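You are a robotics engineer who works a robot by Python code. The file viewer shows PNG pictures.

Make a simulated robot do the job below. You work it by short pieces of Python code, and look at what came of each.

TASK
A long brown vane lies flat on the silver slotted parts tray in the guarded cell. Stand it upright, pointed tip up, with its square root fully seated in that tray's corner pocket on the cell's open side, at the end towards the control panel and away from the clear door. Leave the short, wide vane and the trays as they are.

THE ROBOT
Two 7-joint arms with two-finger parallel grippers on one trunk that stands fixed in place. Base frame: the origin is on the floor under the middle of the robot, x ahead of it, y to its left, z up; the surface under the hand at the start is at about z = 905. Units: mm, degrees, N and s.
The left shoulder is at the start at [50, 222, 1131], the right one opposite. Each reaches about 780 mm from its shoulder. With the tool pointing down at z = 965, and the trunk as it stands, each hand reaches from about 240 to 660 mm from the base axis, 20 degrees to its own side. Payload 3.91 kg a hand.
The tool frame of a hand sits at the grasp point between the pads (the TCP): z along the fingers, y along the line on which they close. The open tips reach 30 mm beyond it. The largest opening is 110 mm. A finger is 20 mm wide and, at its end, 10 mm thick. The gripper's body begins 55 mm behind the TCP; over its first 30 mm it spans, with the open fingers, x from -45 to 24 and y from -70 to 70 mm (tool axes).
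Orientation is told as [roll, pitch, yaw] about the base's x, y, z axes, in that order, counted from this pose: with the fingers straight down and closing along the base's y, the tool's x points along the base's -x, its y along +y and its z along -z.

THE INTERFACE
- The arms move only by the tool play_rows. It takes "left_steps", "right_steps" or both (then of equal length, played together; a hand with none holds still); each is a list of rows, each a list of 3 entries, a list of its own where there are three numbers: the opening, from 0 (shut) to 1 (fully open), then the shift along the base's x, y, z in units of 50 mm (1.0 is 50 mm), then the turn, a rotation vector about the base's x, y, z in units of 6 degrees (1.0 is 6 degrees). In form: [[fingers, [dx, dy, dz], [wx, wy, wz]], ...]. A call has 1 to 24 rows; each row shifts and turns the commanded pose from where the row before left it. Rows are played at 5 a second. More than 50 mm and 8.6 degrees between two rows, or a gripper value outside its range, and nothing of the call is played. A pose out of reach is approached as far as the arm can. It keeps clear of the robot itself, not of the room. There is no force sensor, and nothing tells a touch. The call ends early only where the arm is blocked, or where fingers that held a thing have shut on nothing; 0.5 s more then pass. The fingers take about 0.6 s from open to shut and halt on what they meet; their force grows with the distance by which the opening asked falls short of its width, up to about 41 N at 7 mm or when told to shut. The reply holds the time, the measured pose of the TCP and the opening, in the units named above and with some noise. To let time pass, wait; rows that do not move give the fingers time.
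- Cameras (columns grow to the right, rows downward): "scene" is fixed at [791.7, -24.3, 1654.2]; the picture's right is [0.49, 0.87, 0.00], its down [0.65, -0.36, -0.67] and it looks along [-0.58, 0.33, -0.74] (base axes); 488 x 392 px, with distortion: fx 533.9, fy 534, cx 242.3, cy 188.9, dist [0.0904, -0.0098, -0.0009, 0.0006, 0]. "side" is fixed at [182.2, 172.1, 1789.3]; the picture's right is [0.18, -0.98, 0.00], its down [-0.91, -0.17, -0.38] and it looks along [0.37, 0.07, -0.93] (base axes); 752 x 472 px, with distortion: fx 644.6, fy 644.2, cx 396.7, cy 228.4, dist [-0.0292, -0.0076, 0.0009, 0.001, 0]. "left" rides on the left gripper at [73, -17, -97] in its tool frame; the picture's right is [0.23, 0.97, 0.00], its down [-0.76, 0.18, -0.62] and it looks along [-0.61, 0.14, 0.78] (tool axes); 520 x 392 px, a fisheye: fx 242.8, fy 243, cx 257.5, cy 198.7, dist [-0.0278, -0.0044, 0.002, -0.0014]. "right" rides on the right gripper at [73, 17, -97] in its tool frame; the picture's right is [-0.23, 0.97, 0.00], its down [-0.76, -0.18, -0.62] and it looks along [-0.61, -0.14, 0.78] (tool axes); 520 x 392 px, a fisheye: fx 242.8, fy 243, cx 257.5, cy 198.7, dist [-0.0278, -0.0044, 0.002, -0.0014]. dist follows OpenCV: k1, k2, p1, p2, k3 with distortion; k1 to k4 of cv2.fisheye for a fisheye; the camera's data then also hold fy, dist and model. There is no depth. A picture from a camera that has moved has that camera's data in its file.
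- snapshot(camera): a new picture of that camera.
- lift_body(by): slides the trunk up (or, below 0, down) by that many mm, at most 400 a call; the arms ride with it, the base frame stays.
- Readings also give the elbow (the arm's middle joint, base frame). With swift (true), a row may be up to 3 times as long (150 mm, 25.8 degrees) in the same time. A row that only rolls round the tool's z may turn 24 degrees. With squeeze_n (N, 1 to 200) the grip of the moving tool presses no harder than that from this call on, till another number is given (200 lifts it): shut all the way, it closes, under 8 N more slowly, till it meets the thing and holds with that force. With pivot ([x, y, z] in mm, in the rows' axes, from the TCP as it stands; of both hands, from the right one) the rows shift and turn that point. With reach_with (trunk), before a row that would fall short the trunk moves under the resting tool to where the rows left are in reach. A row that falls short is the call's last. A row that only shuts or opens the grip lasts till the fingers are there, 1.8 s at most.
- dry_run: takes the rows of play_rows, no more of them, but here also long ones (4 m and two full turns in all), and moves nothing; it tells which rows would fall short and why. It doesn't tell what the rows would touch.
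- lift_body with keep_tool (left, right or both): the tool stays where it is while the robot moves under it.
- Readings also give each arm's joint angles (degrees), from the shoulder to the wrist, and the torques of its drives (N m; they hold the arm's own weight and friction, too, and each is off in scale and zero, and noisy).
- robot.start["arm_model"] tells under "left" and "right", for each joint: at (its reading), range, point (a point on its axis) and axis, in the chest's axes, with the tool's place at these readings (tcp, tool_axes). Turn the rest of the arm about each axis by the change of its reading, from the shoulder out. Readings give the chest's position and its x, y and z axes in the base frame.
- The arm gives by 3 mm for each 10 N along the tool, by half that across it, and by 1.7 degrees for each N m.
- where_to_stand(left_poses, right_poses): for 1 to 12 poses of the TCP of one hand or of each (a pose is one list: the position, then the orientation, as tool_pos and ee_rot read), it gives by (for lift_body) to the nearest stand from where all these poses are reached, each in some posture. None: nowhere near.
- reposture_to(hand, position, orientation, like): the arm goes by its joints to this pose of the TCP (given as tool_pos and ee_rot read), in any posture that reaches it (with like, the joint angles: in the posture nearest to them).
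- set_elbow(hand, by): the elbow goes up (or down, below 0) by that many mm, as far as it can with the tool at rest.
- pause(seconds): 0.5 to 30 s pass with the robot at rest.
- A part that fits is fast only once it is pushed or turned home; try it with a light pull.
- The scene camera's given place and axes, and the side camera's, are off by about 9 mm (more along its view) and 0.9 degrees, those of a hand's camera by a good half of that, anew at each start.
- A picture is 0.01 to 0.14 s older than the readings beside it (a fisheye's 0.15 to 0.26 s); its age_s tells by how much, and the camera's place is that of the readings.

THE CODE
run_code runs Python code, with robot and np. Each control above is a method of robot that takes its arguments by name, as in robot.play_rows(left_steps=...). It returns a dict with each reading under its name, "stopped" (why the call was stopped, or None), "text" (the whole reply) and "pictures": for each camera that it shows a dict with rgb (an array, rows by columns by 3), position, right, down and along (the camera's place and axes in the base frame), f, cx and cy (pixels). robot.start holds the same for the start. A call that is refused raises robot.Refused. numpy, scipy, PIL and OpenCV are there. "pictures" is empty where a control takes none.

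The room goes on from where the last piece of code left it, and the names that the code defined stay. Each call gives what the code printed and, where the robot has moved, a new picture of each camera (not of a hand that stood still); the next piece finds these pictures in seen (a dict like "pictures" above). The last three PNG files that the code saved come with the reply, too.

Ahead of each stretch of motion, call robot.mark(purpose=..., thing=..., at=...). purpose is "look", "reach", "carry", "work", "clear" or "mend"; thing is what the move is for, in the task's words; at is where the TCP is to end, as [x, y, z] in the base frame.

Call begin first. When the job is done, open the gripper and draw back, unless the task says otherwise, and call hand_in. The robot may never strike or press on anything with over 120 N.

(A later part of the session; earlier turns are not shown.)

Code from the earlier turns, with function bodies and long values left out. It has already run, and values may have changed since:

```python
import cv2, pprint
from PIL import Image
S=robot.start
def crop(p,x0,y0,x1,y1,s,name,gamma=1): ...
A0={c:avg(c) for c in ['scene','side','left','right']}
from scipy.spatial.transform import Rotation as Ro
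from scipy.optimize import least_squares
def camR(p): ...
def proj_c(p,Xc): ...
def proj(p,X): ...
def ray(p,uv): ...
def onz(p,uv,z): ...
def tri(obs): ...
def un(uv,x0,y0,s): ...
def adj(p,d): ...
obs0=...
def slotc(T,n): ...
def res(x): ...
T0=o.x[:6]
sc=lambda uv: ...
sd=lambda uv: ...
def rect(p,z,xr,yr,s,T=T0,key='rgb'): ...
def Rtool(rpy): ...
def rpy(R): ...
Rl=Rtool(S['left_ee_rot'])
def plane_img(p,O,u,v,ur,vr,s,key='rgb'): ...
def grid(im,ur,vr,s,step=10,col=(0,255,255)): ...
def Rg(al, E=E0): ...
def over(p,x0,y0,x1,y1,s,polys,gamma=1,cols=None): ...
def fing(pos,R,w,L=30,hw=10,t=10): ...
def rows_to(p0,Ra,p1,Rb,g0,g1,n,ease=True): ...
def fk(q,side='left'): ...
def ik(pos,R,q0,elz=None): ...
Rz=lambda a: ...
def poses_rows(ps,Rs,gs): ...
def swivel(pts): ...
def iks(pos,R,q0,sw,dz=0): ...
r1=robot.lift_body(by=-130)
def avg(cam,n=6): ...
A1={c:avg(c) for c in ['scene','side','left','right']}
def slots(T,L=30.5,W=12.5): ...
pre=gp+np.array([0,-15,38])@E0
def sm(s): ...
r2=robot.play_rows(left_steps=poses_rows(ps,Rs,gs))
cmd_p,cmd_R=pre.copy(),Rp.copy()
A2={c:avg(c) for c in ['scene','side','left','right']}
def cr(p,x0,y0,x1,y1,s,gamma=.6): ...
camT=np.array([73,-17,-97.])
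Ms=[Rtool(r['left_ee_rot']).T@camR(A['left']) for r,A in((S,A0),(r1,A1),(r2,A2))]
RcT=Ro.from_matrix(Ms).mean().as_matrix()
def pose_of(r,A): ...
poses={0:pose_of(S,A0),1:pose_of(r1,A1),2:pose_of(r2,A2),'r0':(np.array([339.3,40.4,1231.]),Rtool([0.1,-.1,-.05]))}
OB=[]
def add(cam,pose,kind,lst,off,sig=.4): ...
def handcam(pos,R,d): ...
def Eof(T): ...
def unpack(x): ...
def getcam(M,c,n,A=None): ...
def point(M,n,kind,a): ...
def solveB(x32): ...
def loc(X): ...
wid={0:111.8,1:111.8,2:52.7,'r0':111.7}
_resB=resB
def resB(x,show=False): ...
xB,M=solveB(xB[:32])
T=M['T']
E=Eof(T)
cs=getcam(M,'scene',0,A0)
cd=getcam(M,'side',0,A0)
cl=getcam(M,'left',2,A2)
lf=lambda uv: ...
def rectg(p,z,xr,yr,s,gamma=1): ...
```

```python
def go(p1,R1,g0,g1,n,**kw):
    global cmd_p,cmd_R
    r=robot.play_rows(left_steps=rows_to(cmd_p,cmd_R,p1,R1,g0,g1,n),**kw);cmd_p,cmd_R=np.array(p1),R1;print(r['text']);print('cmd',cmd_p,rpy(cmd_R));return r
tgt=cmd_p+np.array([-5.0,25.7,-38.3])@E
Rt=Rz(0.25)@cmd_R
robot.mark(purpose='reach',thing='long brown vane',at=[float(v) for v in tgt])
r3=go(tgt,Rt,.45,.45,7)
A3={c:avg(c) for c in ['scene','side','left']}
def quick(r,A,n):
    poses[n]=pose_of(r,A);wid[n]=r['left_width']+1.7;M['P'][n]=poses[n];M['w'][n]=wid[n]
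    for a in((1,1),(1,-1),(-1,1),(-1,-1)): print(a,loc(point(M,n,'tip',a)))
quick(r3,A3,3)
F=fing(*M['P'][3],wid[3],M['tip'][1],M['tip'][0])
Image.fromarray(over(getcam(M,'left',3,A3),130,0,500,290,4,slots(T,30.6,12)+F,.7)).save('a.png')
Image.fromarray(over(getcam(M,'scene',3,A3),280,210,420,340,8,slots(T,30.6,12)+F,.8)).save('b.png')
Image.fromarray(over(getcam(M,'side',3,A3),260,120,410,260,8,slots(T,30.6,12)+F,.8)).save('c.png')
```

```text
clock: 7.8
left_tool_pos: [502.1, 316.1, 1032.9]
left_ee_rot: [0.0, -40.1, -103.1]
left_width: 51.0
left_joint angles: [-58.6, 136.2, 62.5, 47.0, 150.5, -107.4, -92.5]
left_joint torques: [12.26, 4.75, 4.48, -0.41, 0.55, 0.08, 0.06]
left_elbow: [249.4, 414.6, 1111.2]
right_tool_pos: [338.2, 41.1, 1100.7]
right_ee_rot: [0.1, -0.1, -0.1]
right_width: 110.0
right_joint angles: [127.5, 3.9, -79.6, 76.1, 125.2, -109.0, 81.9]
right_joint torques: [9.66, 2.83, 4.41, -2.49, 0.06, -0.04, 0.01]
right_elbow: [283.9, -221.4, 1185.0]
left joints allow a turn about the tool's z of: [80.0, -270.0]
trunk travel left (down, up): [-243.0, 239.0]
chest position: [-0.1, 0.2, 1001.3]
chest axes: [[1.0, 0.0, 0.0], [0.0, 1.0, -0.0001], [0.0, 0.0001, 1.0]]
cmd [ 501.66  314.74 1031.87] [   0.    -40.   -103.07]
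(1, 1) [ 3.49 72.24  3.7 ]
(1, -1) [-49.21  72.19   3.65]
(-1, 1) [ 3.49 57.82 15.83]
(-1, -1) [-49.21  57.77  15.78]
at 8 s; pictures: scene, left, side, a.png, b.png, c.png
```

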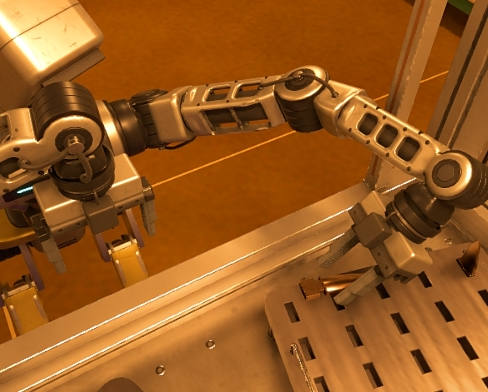

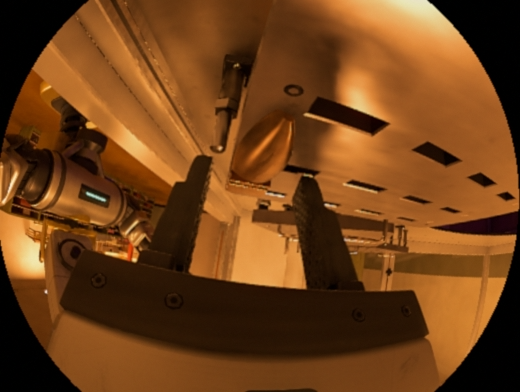

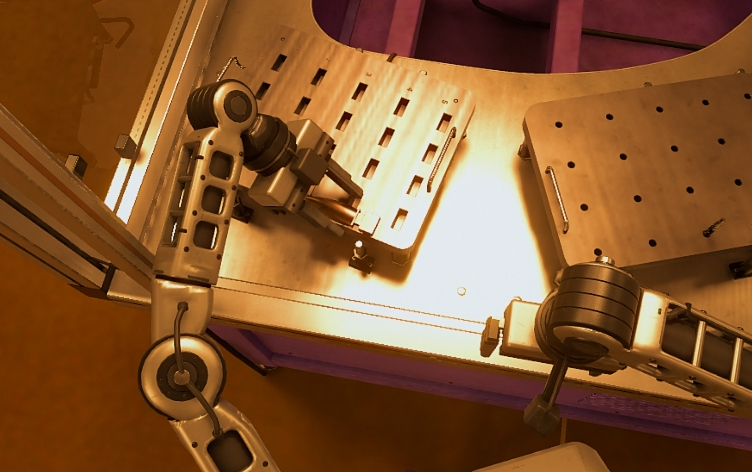

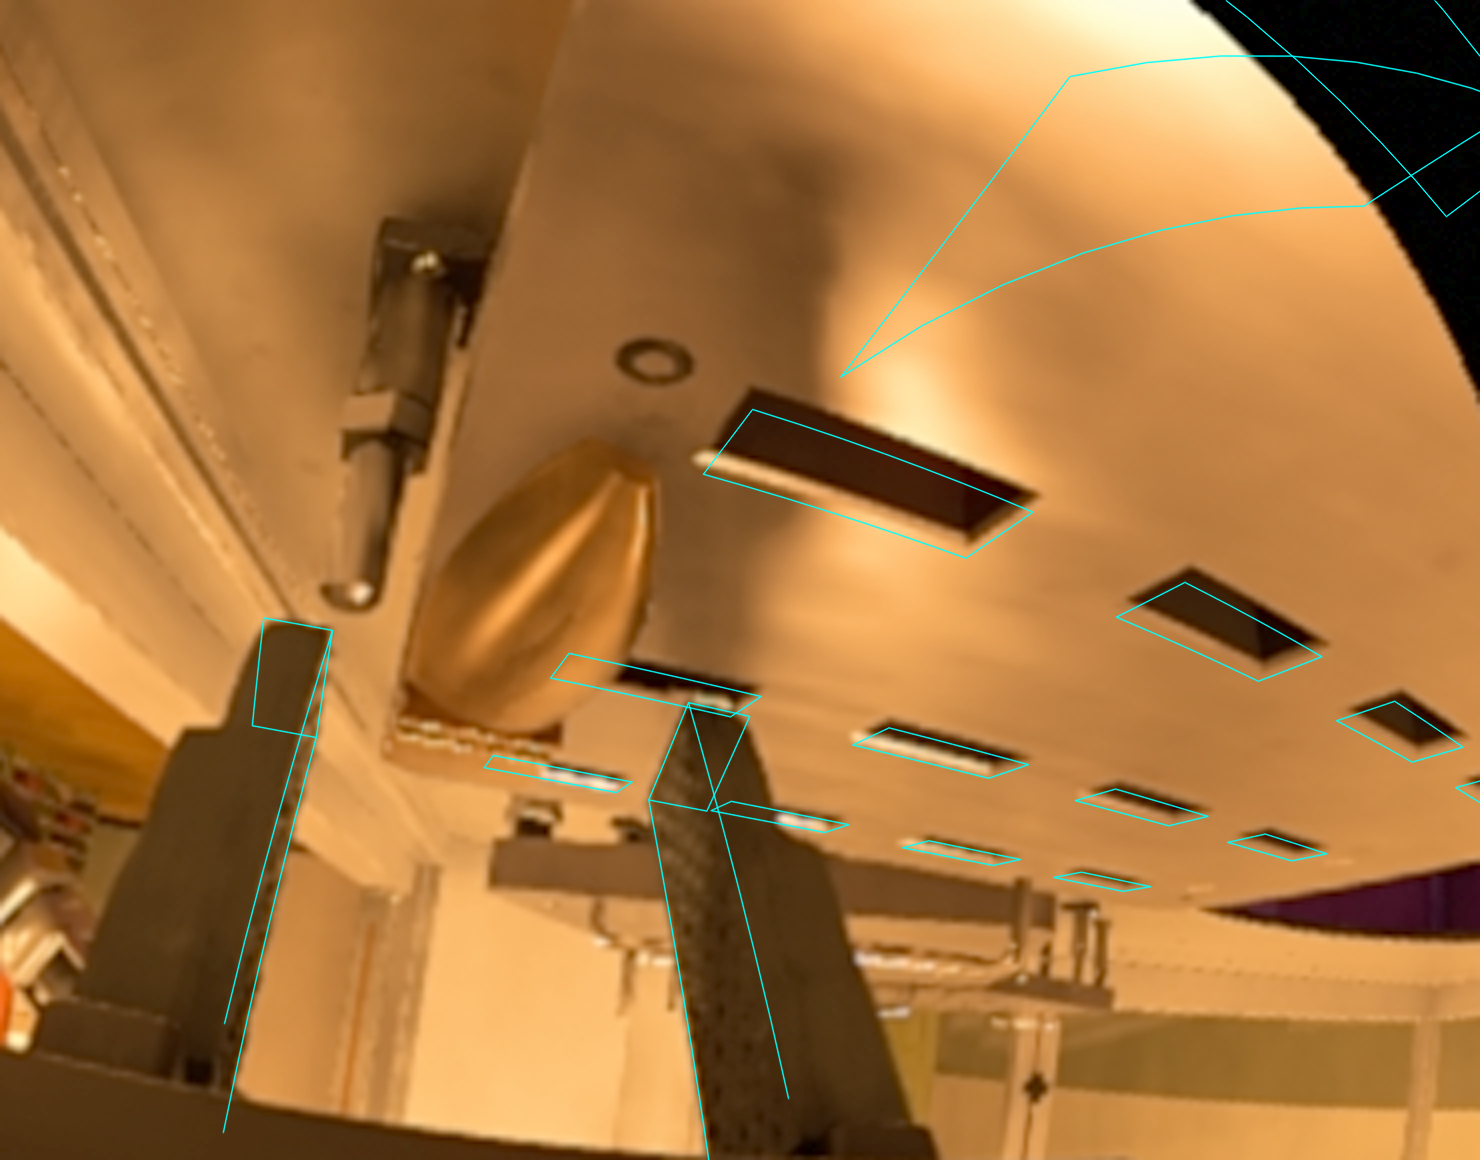

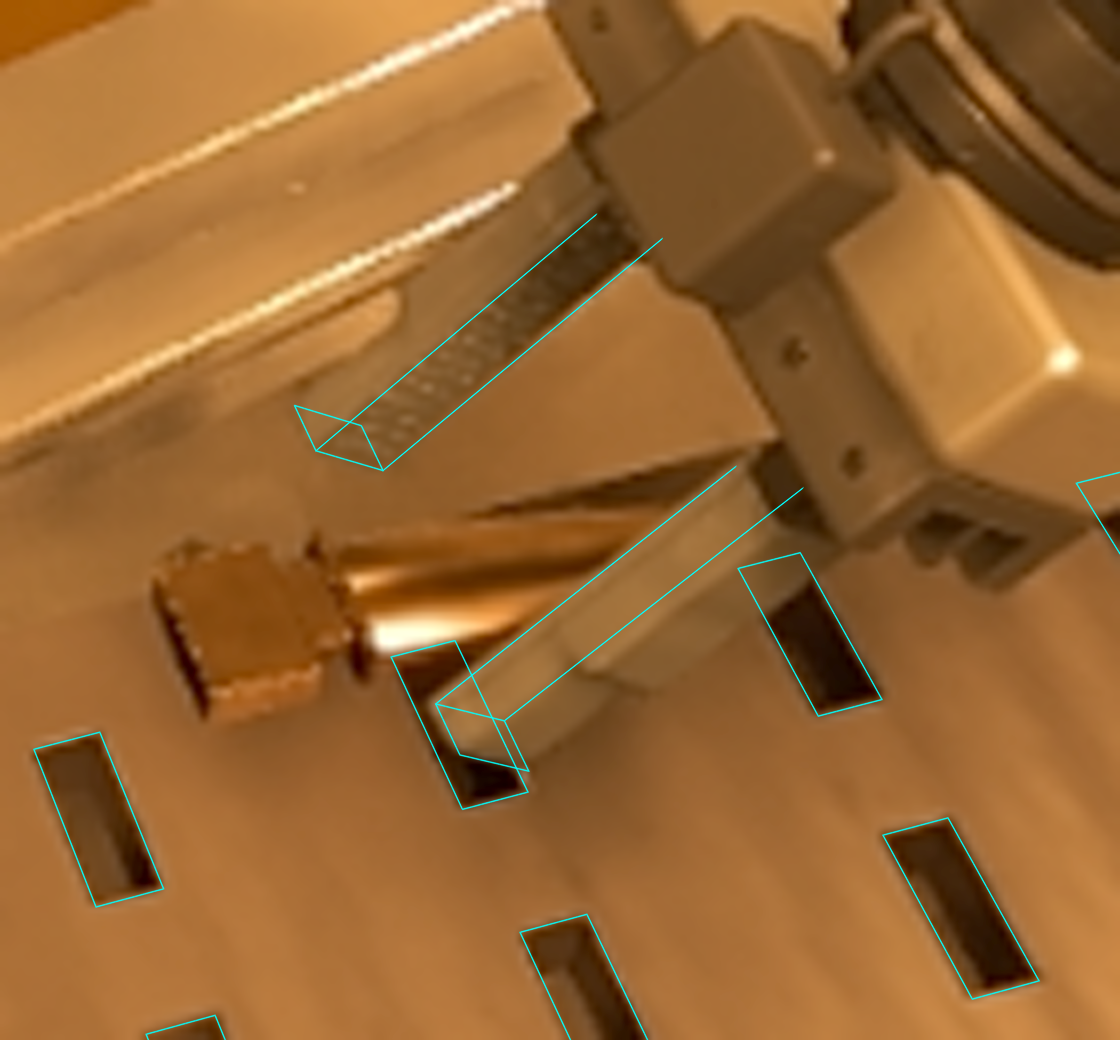

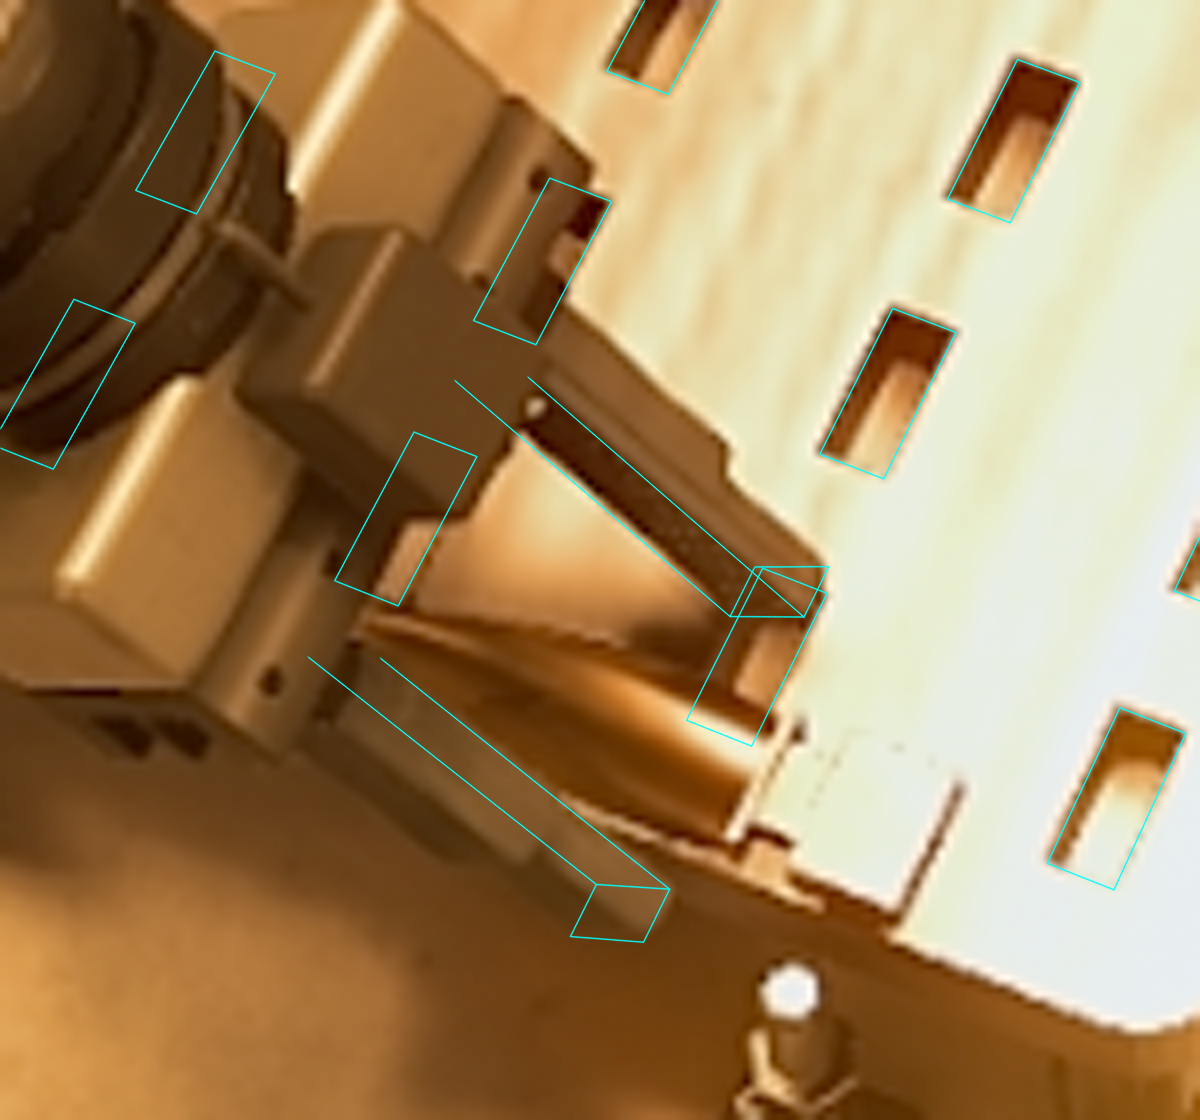

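```python
def corners(d): return [((n,)+s,uv) for n,l in d.items() for s,uv in zip([(-1,1),(-1,-1),(1,-1),(1,1)],l) if uv]
add('left',3,'slot',corners(dict(D3=[(751,386),(692,460),(966,549),(1042,494)],C3=[(1191,565),(1118,603),(1262,669),(1330,643)],B3=[(1401,689),(1343,712),(1416,751),(1467,736)],C4=[(889,719),(850,738),(990,772),(1030,759)])),(130,0,4),.6)
add('scene',3,'screw',[((-1,-2),(600,19)),((-1,1),(794,354)),((-1,2),(853,463))],(280,210,8),.25)
add('side',3,'screw',[((-1,2),(541,180)),((-1,-2),(271,682))],(260,120,8),.25)
xB,M=solveB(xB[:32]);T=M['T'];E=Eof(T)
for a in((1,1),(1,-1),(-1,1),(-1,-1)): print(a,loc(point(M,3,'tip',a)))
print(M['P'][3][0],cmd_p, M['P'][2][0],pre)
Image.fromarray(over(getcam(M,'left',3,A3),180,70,400,220,6,slots(T,30.6,12)[12:15]+slots(T,30.6,12)[17:],.6)).save('a.png')
```

```text
('left', 2, 'slot', ('D3', -1, -1)) [ 0.53 -0.68]
('left', 2, 'slot', ('D3', 1, -1)) [-0.14 -1.14]
('left', 2, 'slot', ('D4', 1, -1)) [0.34 1.05]
('left', 2, 'slot', ('D5', 1, -1)) [0.76 0.57]
('left', 2, 'slot', ('D5', 1, 1)) [ 0.79 -0.13]
('left', 2, 'slot', ('B4', -1, -1)) [-1.36  0.47]
('left', 2, 'slot', ('B4', 1, -1)) [-0.36  0.74]
('left', 2, 'slot', ('B4', 1, 1)) [0.89 0.02]
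('left', 2, 'slot', ('A4', -1, -1)) [-1.28 -0.45]
('left', 2, 'slot', ('A4', 1, 1)) [ 1.14 -0.03]
('left', 2, 'slot', ('C5', -1, -1)) [-0.89  0.18]
('left', 2, 'slot', ('C5', 1, -1)) [-0.75  0.07]
('left', 2, 'slot', ('C5', 1, 1)) [ 1.26 -0.5 ]
('left', 2, 'slot', ('B5', -1, 1)) [ 0.69 -0.35]
('left', 2, 'slot', ('B5', -1, -1)) [-1.18 -0.09]
('left', 2, 'slot', ('B5', 1, 1)) [1.86 0.03]
('side', 2, 'screw', (-1, -1)) [0.24 0.42]
('left', 3, 'slot', ('D3', -1, -1)) [ 2.09 -0.4 ]
('left', 3, 'slot', ('D3', 1, -1)) [ 0.3  -1.19]
('left', 3, 'slot', ('D3', 1, 1)) [-1.41  0.3 ]
('side', 3, 'screw', (-1, 2)) [-0.01 -0.42]
('side', 3, 'screw', (-1, -2)) [ 0.25 -0.43]
rms 0.8940315242095355
[505.07 229.06 999.44 -13.08  54.09  65.95  30.82  12.29   9.41  29.23  23.23  25.19  45.91 -64.25]
[0.38 0.46 0.76 0.1  0.13 0.13 0.16 0.17 0.18 0.73 0.23 0.12 0.13 0.8 ]
{'scene': array([ 4.26, -4.53, 10.4 ,  0.01,  0.73, -0.15]), 'side': array([ 1.03,  1.49, -3.67, -0.22, -0.12,  0.39]), 'left': array([ 0.26, -8.09,  2.75,  0.21,  0.66, -0.04])}
{0: array([ 0.12,  0.11,  0.11, -0.02, -0.03,  0.03,  0.01]), 1: array([-0.33, -0.14,  0.49, -0.04, -0.04,  0.  , -0.  ]), 2: array([-0.06,  0.59, -0.78, -0.01,  0.02,  0.02,  0.3 ]), 'r0': array([ 0.14,  0.03, -0.3 , -0.02,  0.01, -0.01,  0.  ]), 3: array([ 0.13, -0.82,  0.22, -0.02, -0.08, -0.07,  0.  ])}
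(1, 1) [ 4.02 71.06  4.56]
(1, -1) [-48.68  71.1    4.43]
(-1, 1) [ 3.98 56.66 16.68]
(-1, -1) [-48.72  56.69  16.55]
[ 501.98  314.68 1032.36] [ 501.66  314.74 1031.87] [ 499.88  287.8  1068.02] [ 500.7   288.58 1070.17]
at 8 s; pictures: a.png
```

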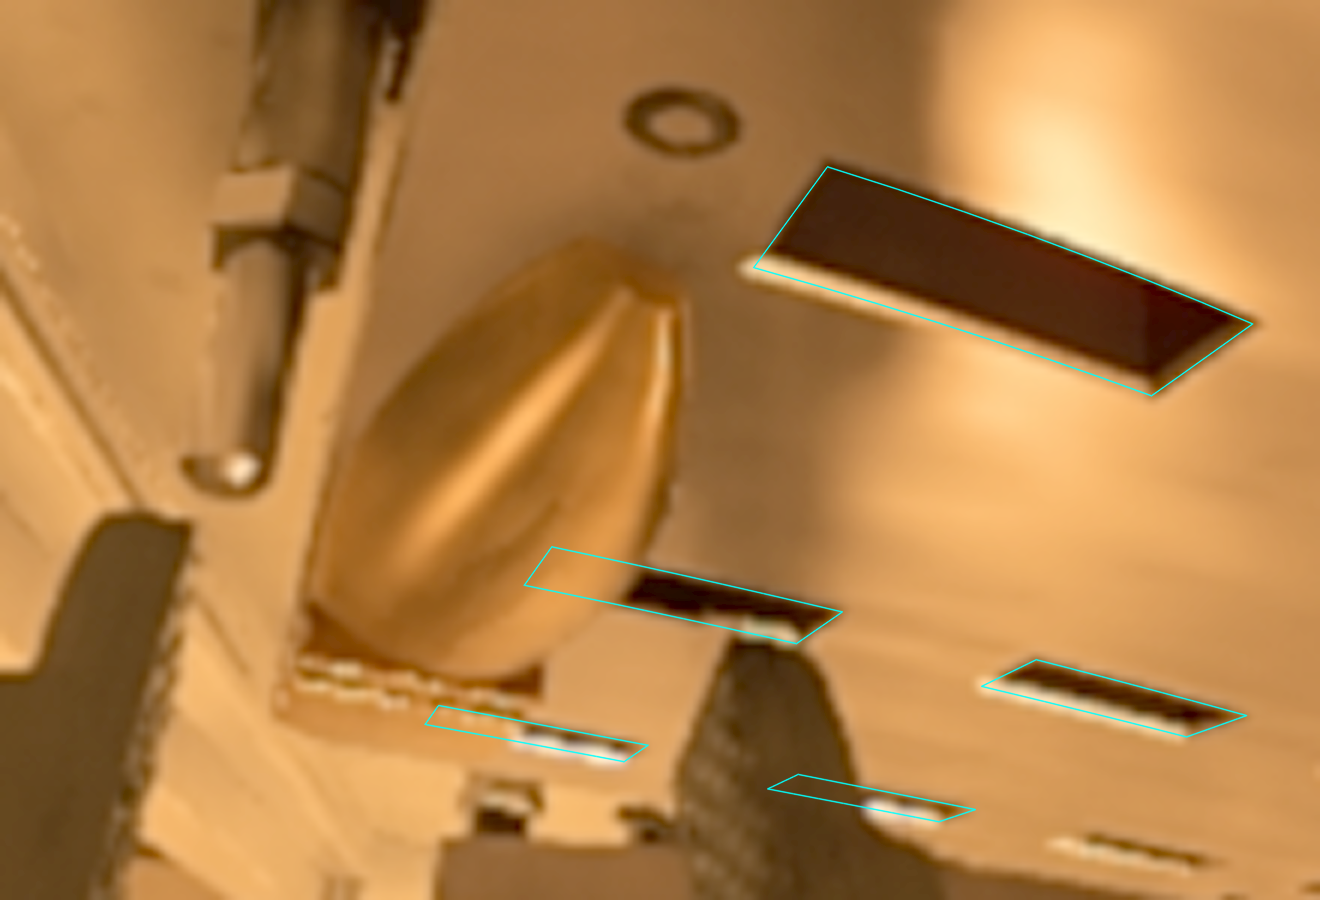

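```python
tgt=cmd_p+np.array([-0.8,0,-3.4])@E
robot.mark(purpose='reach',thing='long brown vane',at=[float(v) for v in tgt])
r4=go(tgt,cmd_R,.45,.31,3)
A4={c:avg(c) for c in ['scene','side','left']}
quick(r4,A4,4)
Image.fromarray(over(getcam(M,'left',4,A4),180,80,480,230,5,slots(T,30.8,12.3)[12:15]+slots(T,30.8,12.3)[17:],.6)).save('a.png')
crop(A4['scene'],280,210,420,340,8,'b.png',.8)
crop(A4['side'],260,120,410,260,8,'c.png',.8)
```

```text
clock: 8.7
left_tool_pos: [500.8, 315.2, 1026.7]
left_ee_rot: [0.1, -40.0, -103.2]
left_width: 33.9
left_joint angles: [-58.6, 135.5, 62.4, 48.5, 150.4, -106.5, -92.4]
left_joint torques: [11.91, 4.59, 4.73, -0.54, 0.62, 0.04, 0.06]
left_elbow: [249.9, 416.4, 1111.2]
right_tool_pos: [338.2, 40.9, 1100.7]
right_ee_rot: [0.1, -0.1, -0.1]
right_width: 110.0
right_joint angles: [127.5, 3.9, -79.6, 76.1, 125.2, -109.0, 81.9]
right_joint torques: [9.72, 3.05, 4.39, -2.55, 0.07, -0.07, -0.01]
right_elbow: [283.9, -221.4, 1185.0]
left joints allow a turn about the tool's z of: [80.0, -270.0]
trunk travel left (down, up): [-243.0, 239.0]
chest position: [-0.1, 0.1, 1001.3]
chest axes: [[1.0, 0.0, 0.0], [0.0, 1.0, 0.0], [0.0, 0.0, 1.0]]
cmd [ 500.88  314.92 1028.47] [   0.    -40.   -103.07]
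(1, 1) [-5.49 71.46 -0.71]
(1, -1) [-41.09  71.47  -0.75]
(-1, 1) [-5.5  57.04 11.39]
(-1, -1) [-41.1   57.04  11.36]
at 9 s; pictures: scene, left, side, a.png, b.png, c.png
```

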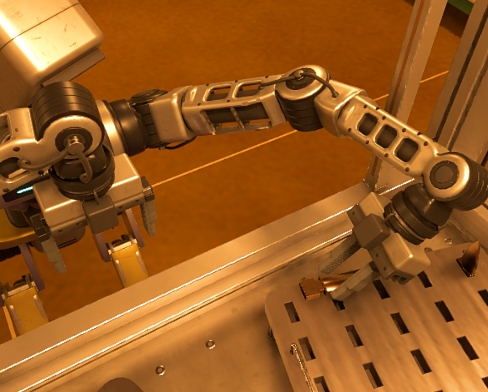

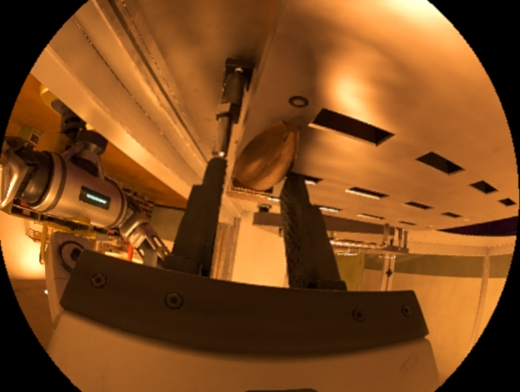

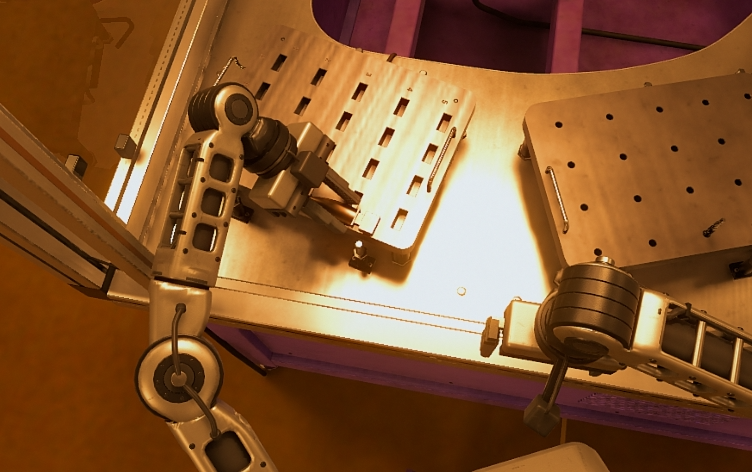

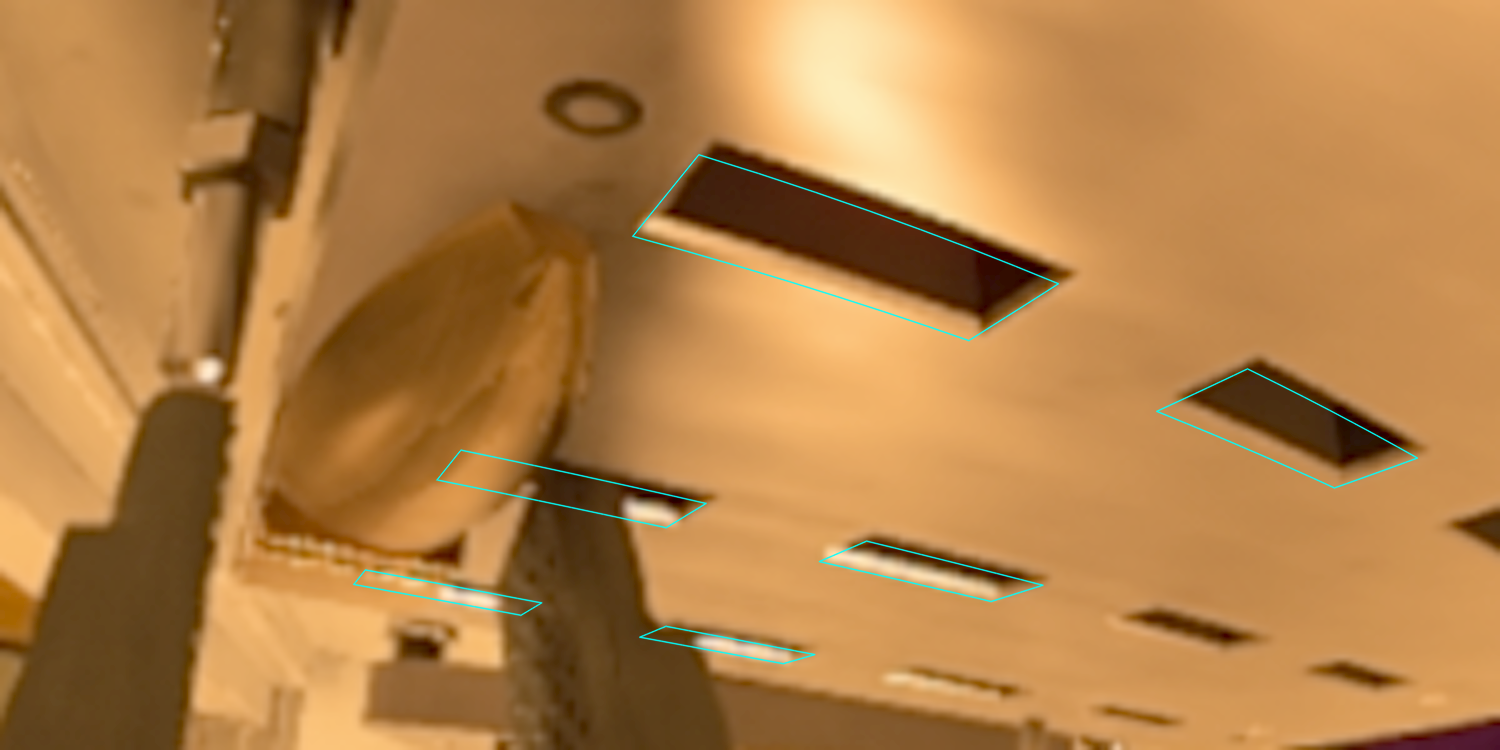

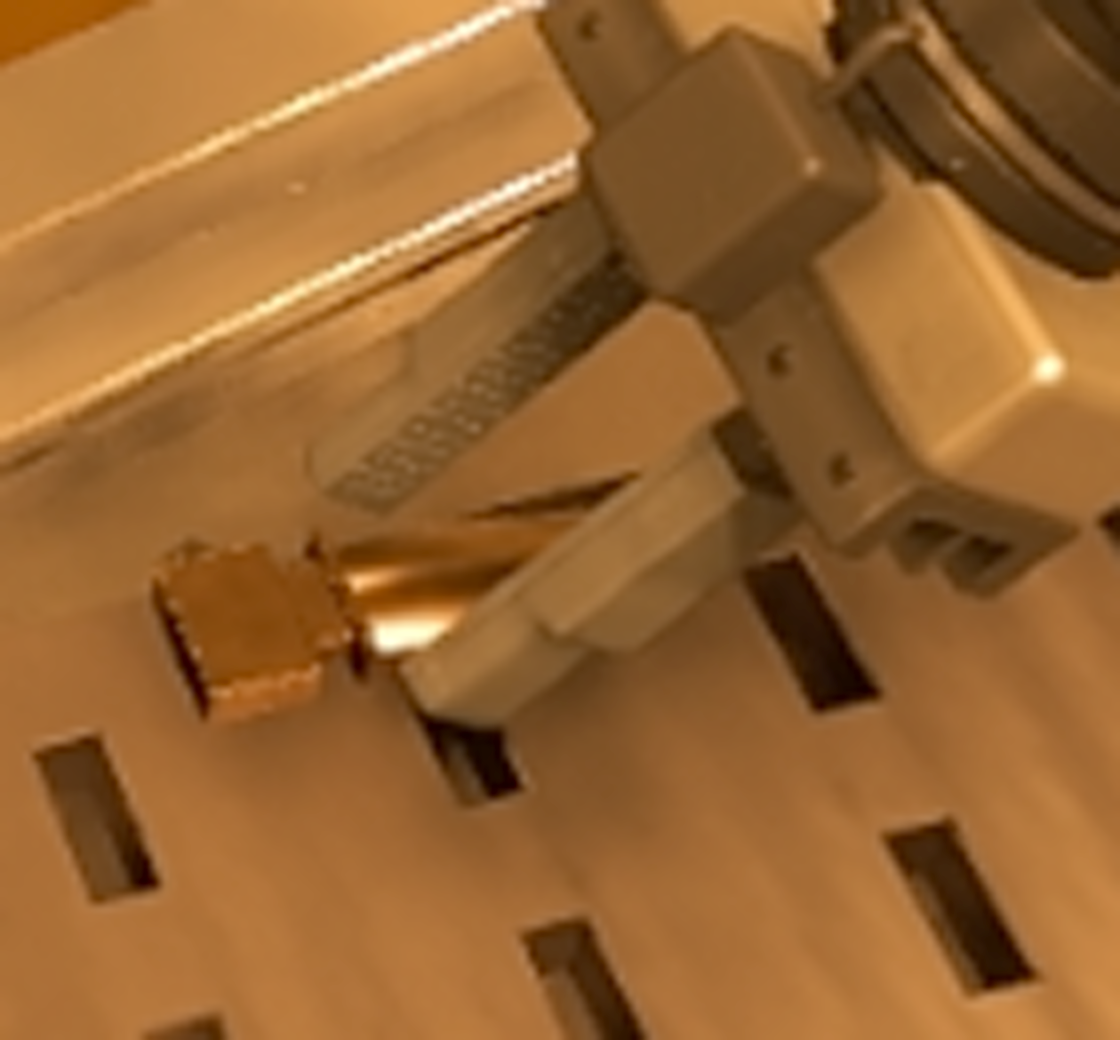

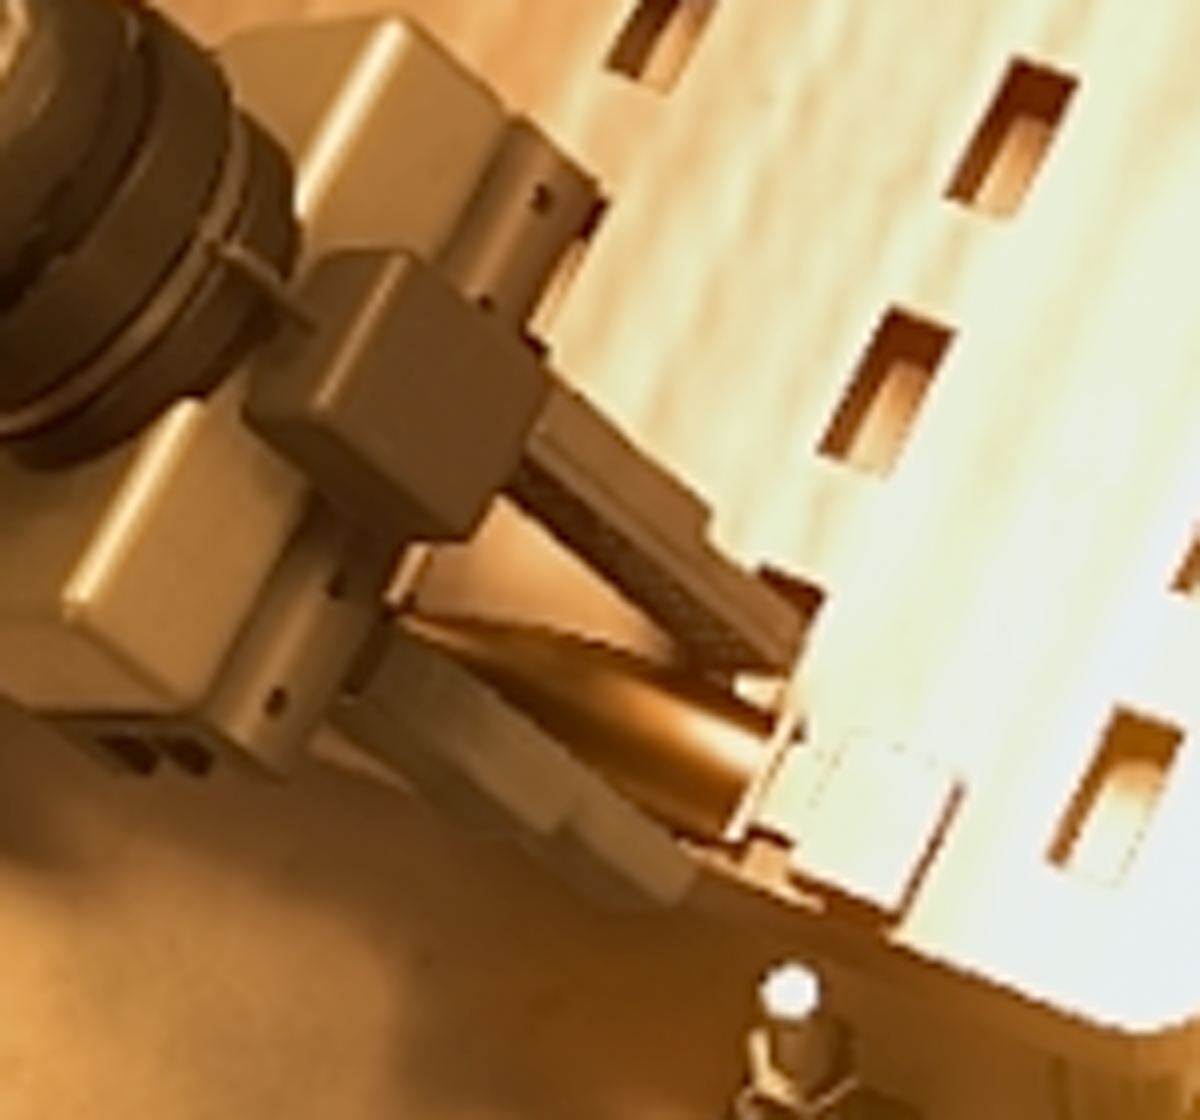

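```python
add('left',4,'slot',corners(dict(D3=[(714,139),(633,226),(978,337),(1078,271)],C3=[(1258,357),(1165,401),(1340,476),(1428,449)],C4=[(870,537),(818,556),(995,597),(1048,579)])),(180,80,5),.6)
add('scene',4,'screw',[((-1,-2),(590,28)),((-1,1),(782,362)),((-1,2),(840,469))],(280,210,8),.25)
add('side',4,'screw',[((-1,2),(542,198)),((-1,1),(486,303)),((-1,-2),(275,703))],(260,120,8),.25)
xB,M=solveB(xB[:32]);T=M['T'];E=Eof(T)
for a in((1,1),(1,-1),(-1,1),(-1,-1)): print(a,loc(point(M,4,'tip',a)))
print(M['P'][4][0],cmd_p,A4['left']['position']-M['P'][4][1]@camT)
```

```text
('left', 2, 'slot', ('D3', 1, -1)) [-0.11 -0.97]
('left', 2, 'slot', ('D4', 1, -1)) [0.34 1.16]
('left', 2, 'slot', ('D5', 1, -1)) [0.74 0.65]
('left', 2, 'slot', ('D5', 1, 1)) [ 0.84 -0.13]
('left', 2, 'slot', ('B4', -1, -1)) [-1.51  0.5 ]
('left', 2, 'slot', ('B4', 1, -1)) [-0.44  0.8 ]
('left', 2, 'slot', ('B4', 1, 1)) [ 0.96 -0.  ]
('left', 2, 'slot', ('A4', -1, -1)) [-1.43 -0.44]
('left', 2, 'slot', ('A4', 1, 1)) [ 1.17 -0.05]
('left', 2, 'slot', ('C5', -1, -1)) [-1.03  0.23]
('left', 2, 'slot', ('C5', 1, -1)) [-0.8   0.14]
('left', 2, 'slot', ('C5', 1, 1)) [ 1.32 -0.49]
('left', 2, 'slot', ('B5', -1, 1)) [ 0.65 -0.37]
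('left', 2, 'slot', ('B5', -1, -1)) [-1.32 -0.05]
('left', 2, 'slot', ('B5', 1, 1)) [1.9  0.03]
('side', 2, 'screw', (-1, -1)) [0.24 0.43]
('left', 3, 'slot', ('D3', -1, -1)) [ 1.99 -0.36]
('left', 3, 'slot', ('D3', 1, -1)) [ 0.36 -1.09]
('left', 3, 'slot', ('D3', 1, 1)) [-1.08  0.23]
('side', 3, 'screw', (-1, 2)) [ 0.02 -0.45]
('side', 3, 'screw', (-1, -2)) [ 0.27 -0.43]
('left', 4, 'slot', ('D3', -1, -1)) [ 2.02 -0.33]
('left', 4, 'slot', ('D3', 1, -1)) [ 0.03 -1.29]
('left', 4, 'slot', ('D3', 1, 1)) [-1.69  0.25]
('left', 4, 'slot', ('C4', -1, -1)) [ 1.28 -0.23]
('side', 4, 'screw', (-1, 1)) [-0.28  0.64]
('side', 4, 'screw', (-1, -2)) [ 0.07 -0.45]
rms 0.9378396870680479
[505.2  229.21 999.02 -13.09  54.13  66.    30.93  12.48   9.42  29.39  23.27  25.24  45.95 -64.15]
[0.37 0.42 0.65 0.09 0.12 0.12 0.15 0.15 0.18 0.65 0.21 0.11 0.12 0.71]
{'scene': array([ 4.35, -4.39, 10.09,  0.  ,  0.73, -0.16]), 'side': array([ 0.75,  1.69, -3.61, -0.2 , -0.11,  0.4 ]), 'left': array([ 0.21, -8.17,  2.83,  0.23,  0.69, -0.04])}
{0: array([ 0.19,  0.17,  0.11, -0.02, -0.04,  0.03,  0.01]), 1: array([-0.26, -0.07,  0.41, -0.03, -0.04,  0.01,  0.02]), 2: array([ 0.09,  0.9 , -1.04, -0.  ,  0.01,  0.01,  0.31]), 'r0': array([ 0.15, -0.05, -0.39, -0.01,  0.01, -0.01, -0.  ]), 3: array([ 0.29, -0.52, -0.06, -0.02, -0.09, -0.08,  0.  ]), 4: array([-0.58, -0.17,  0.59, -0.  , -0.01,  0.01,  0.  ])}
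(1, 1) [-6.12 70.89  0.18]
(1, -1) [-41.72  70.88   0.14]
(-1, 1) [-6.13 56.45 12.29]
(-1, -1) [-41.73  56.44  12.25]
[ 500.57  315.05 1027.75] [ 500.88  314.92 1028.47] [ 501.52  315.25 1027.62]
at 9 s; pictures: none, as the robot has not moved
```

```python
robot.mark(purpose='reach',thing='long brown vane',at=[float(v) for v in cmd_p+[0,0,1]])
r5=robot.play_rows(left_steps=[[.31,[0.004,0,1/50],[0,0,0]],[.31,[0,0,0],[0,0,0]],[0,[0,0,0],[0,0,0]]],squeeze_n=38)
cmd_p=cmd_p+[.2,0,1];print(r5['text'])
A5={c:avg(c) for c in ['scene','side','left']}
quick(r5,A5,5)
Image.fromarray(over(getcam(M,'left',5,A5),180,80,480,230,5,slots(T,30.8,12.3)[12:15]+slots(T,30.8,12.3)[17:18],.6)).save('a.png')
crop(A5['scene'],280,210,420,340,8,'b.png',.8)
crop(A5['side'],260,120,410,260,8,'c.png',.8)
```

```text
clock: 9.8
left_tool_pos: [499.5, 315.8, 1029.3]
left_ee_rot: [-0.2, -40.2, -103.1]
left_width: 26.2
left_joint angles: [-58.6, 135.7, 62.5, 48.0, 150.4, -107.0, -92.4]
left_joint torques: [12.37, 5.83, 4.87, -1.33, 0.68, 0.71, 0.02]
left_elbow: [244.7, 415.7, 1111.8]
right_tool_pos: [337.9, 41.1, 1100.8]
right_ee_rot: [0.1, -0.1, -0.1]
right_width: 110.0
right_joint angles: [127.5, 3.9, -79.6, 76.1, 125.2, -109.0, 81.9]
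right_joint torques: [9.66, 3.03, 4.42, -2.43, 0.06, -0.07, -0.02]
right_elbow: [283.9, -221.4, 1185.0]
left joints allow a turn about the tool's z of: [80.0, -270.0]
trunk travel left (down, up): [-243.0, 239.0]
chest position: [-0.4, 0.2, 1001.3]
chest axes: [[1.0, 0.0, 0.0004], [0.0, 1.0, -0.0002], [-0.0004, 0.0002, 1.0]]
(1, 1) [-10.06  71.22   1.98]
(1, -1) [-37.96  71.27   2.04]
(-1, 1) [-10.06  56.81  14.13]
(-1, -1) [-37.96  56.86  14.19]
at 10 s; pictures: scene, left, side, a.png, b.png, c.png
```

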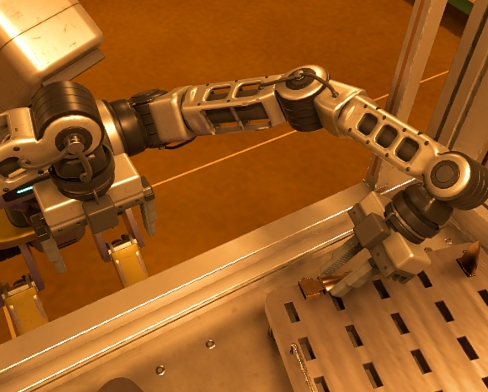

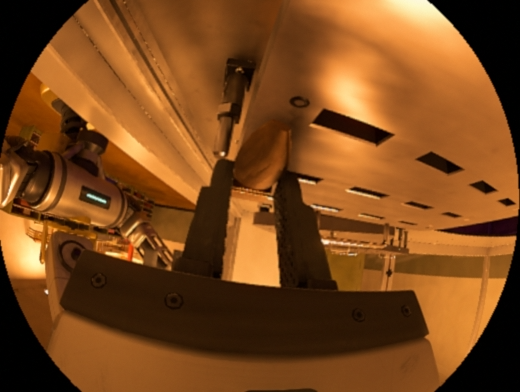

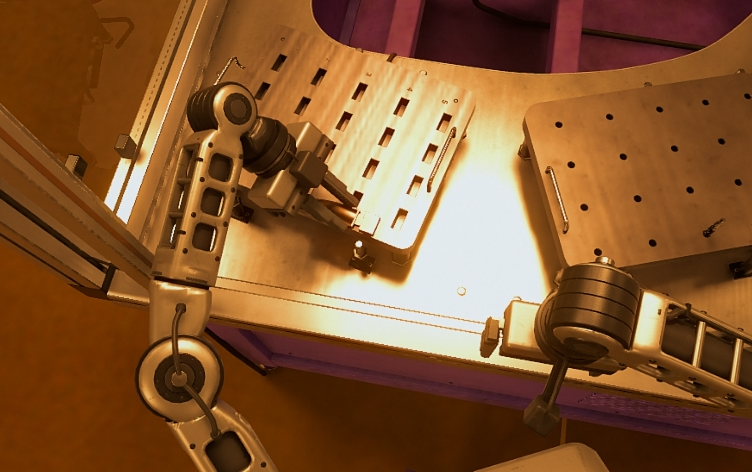

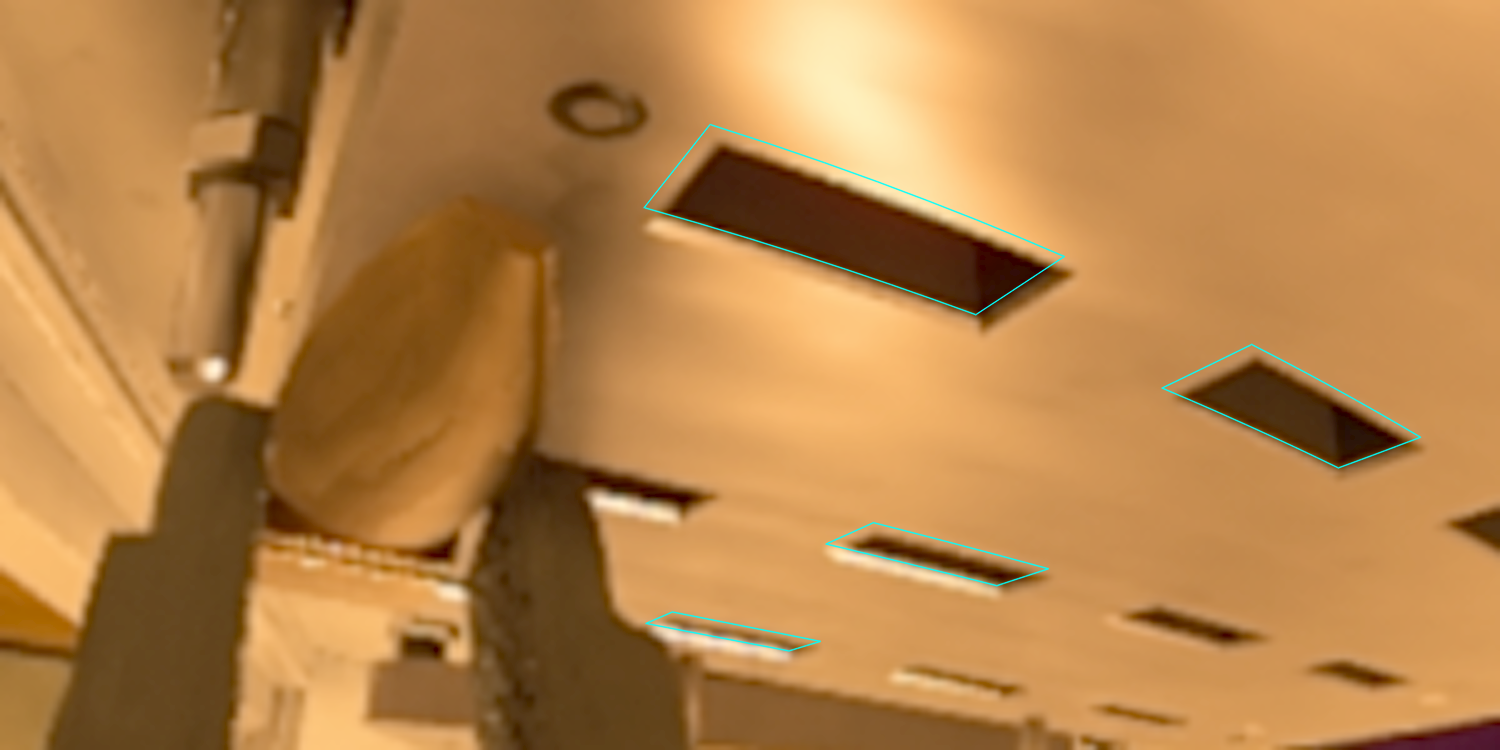

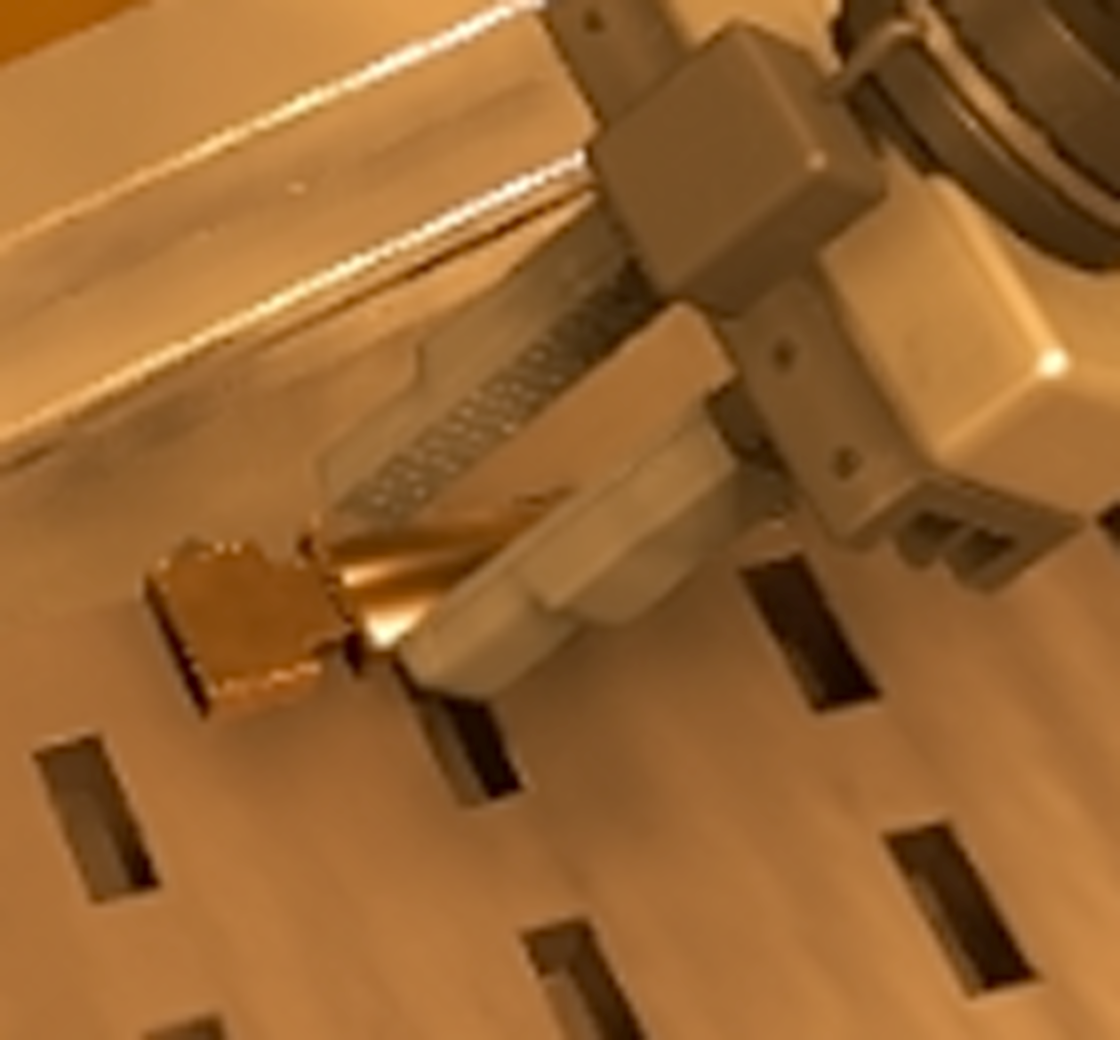

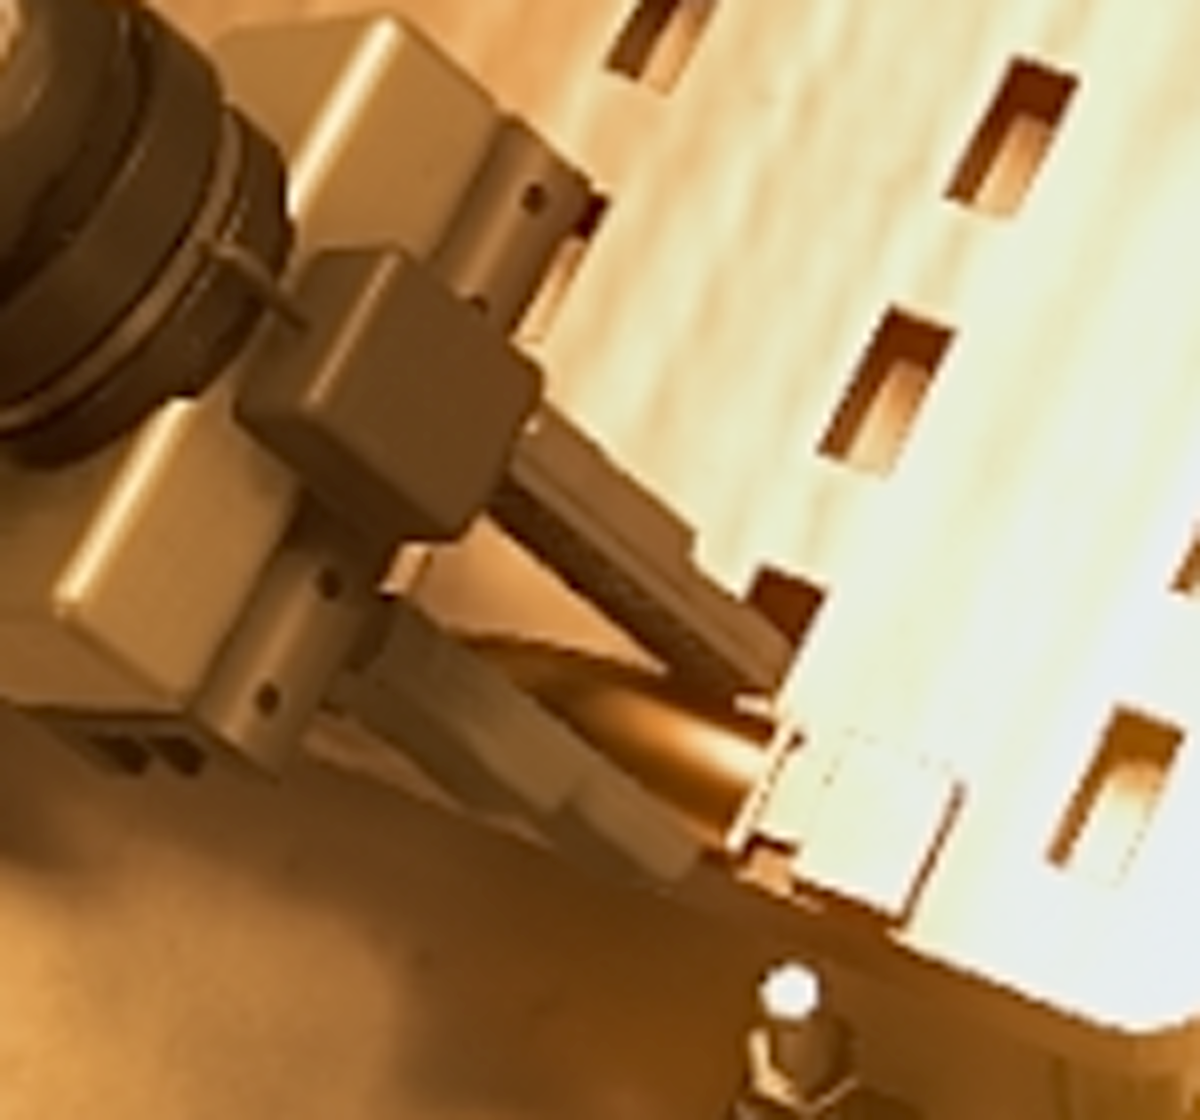

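```python
tgt=cmd_p+np.array([4,-3,24])@E
robot.mark(purpose='carry',thing='long brown vane',at=[float(v) for v in tgt])
r6=go(tgt,cmd_R,0,0,4)
A6={c:avg(c) for c in ['scene','side','left']}
quick(r6,A6,6)
Image.fromarray(np.hstack([cr(A5['left'],205,105,315,225,6),cr(A6['left'],205,105,315,225,6)])).save('a.png')
crop(A6['scene'],280,200,420,330,8,'b.png',.8)
crop(A6['side'],260,120,410,260,8,'c.png',.8)
```

```text
clock: 10.9
left_tool_pos: [504.1, 311.2, 1053.8]
left_ee_rot: [0.2, -40.0, -103.1]
left_width: 26.2
left_joint angles: [-57.8, 139.2, 63.2, 42.4, 151.2, -110.4, -91.8]
left_joint torques: [12.53, 4.64, 4.65, -0.75, 0.73, -0.06, 0.01]
left_elbow: [255.0, 402.7, 1117.4]
right_tool_pos: [338.2, 40.9, 1100.7]
right_ee_rot: [0.1, -0.1, -0.1]
right_width: 110.0
right_joint angles: [127.5, 3.9, -79.6, 76.1, 125.2, -109.0, 81.9]
right_joint torques: [9.91, 2.9, 4.36, -2.52, 0.04, -0.04, 0.01]
right_elbow: [283.9, -221.4, 1185.0]
left joints allow a turn about the tool's z of: [80.0, -270.0]
trunk travel left (down, up): [-243.0, 239.0]
chest position: [-0.1, 0.1, 1001.3]
chest axes: [[1.0, 0.0, -0.0001], [0.0, 1.0, 0.0001], [0.0001, -0.0001, 1.0]]
cmd [ 504.3   311.1  1053.47] [   0.    -40.   -103.07]
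(1, 1) [-5.13 67.84 26.43]
(1, -1) [-33.03  67.78  26.36]
(-1, 1) [-5.13 53.41 38.56]
(-1, -1) [-33.03  53.35  38.49]
at 11 s; pictures: scene, left, side, a.png, b.png, c.png
```

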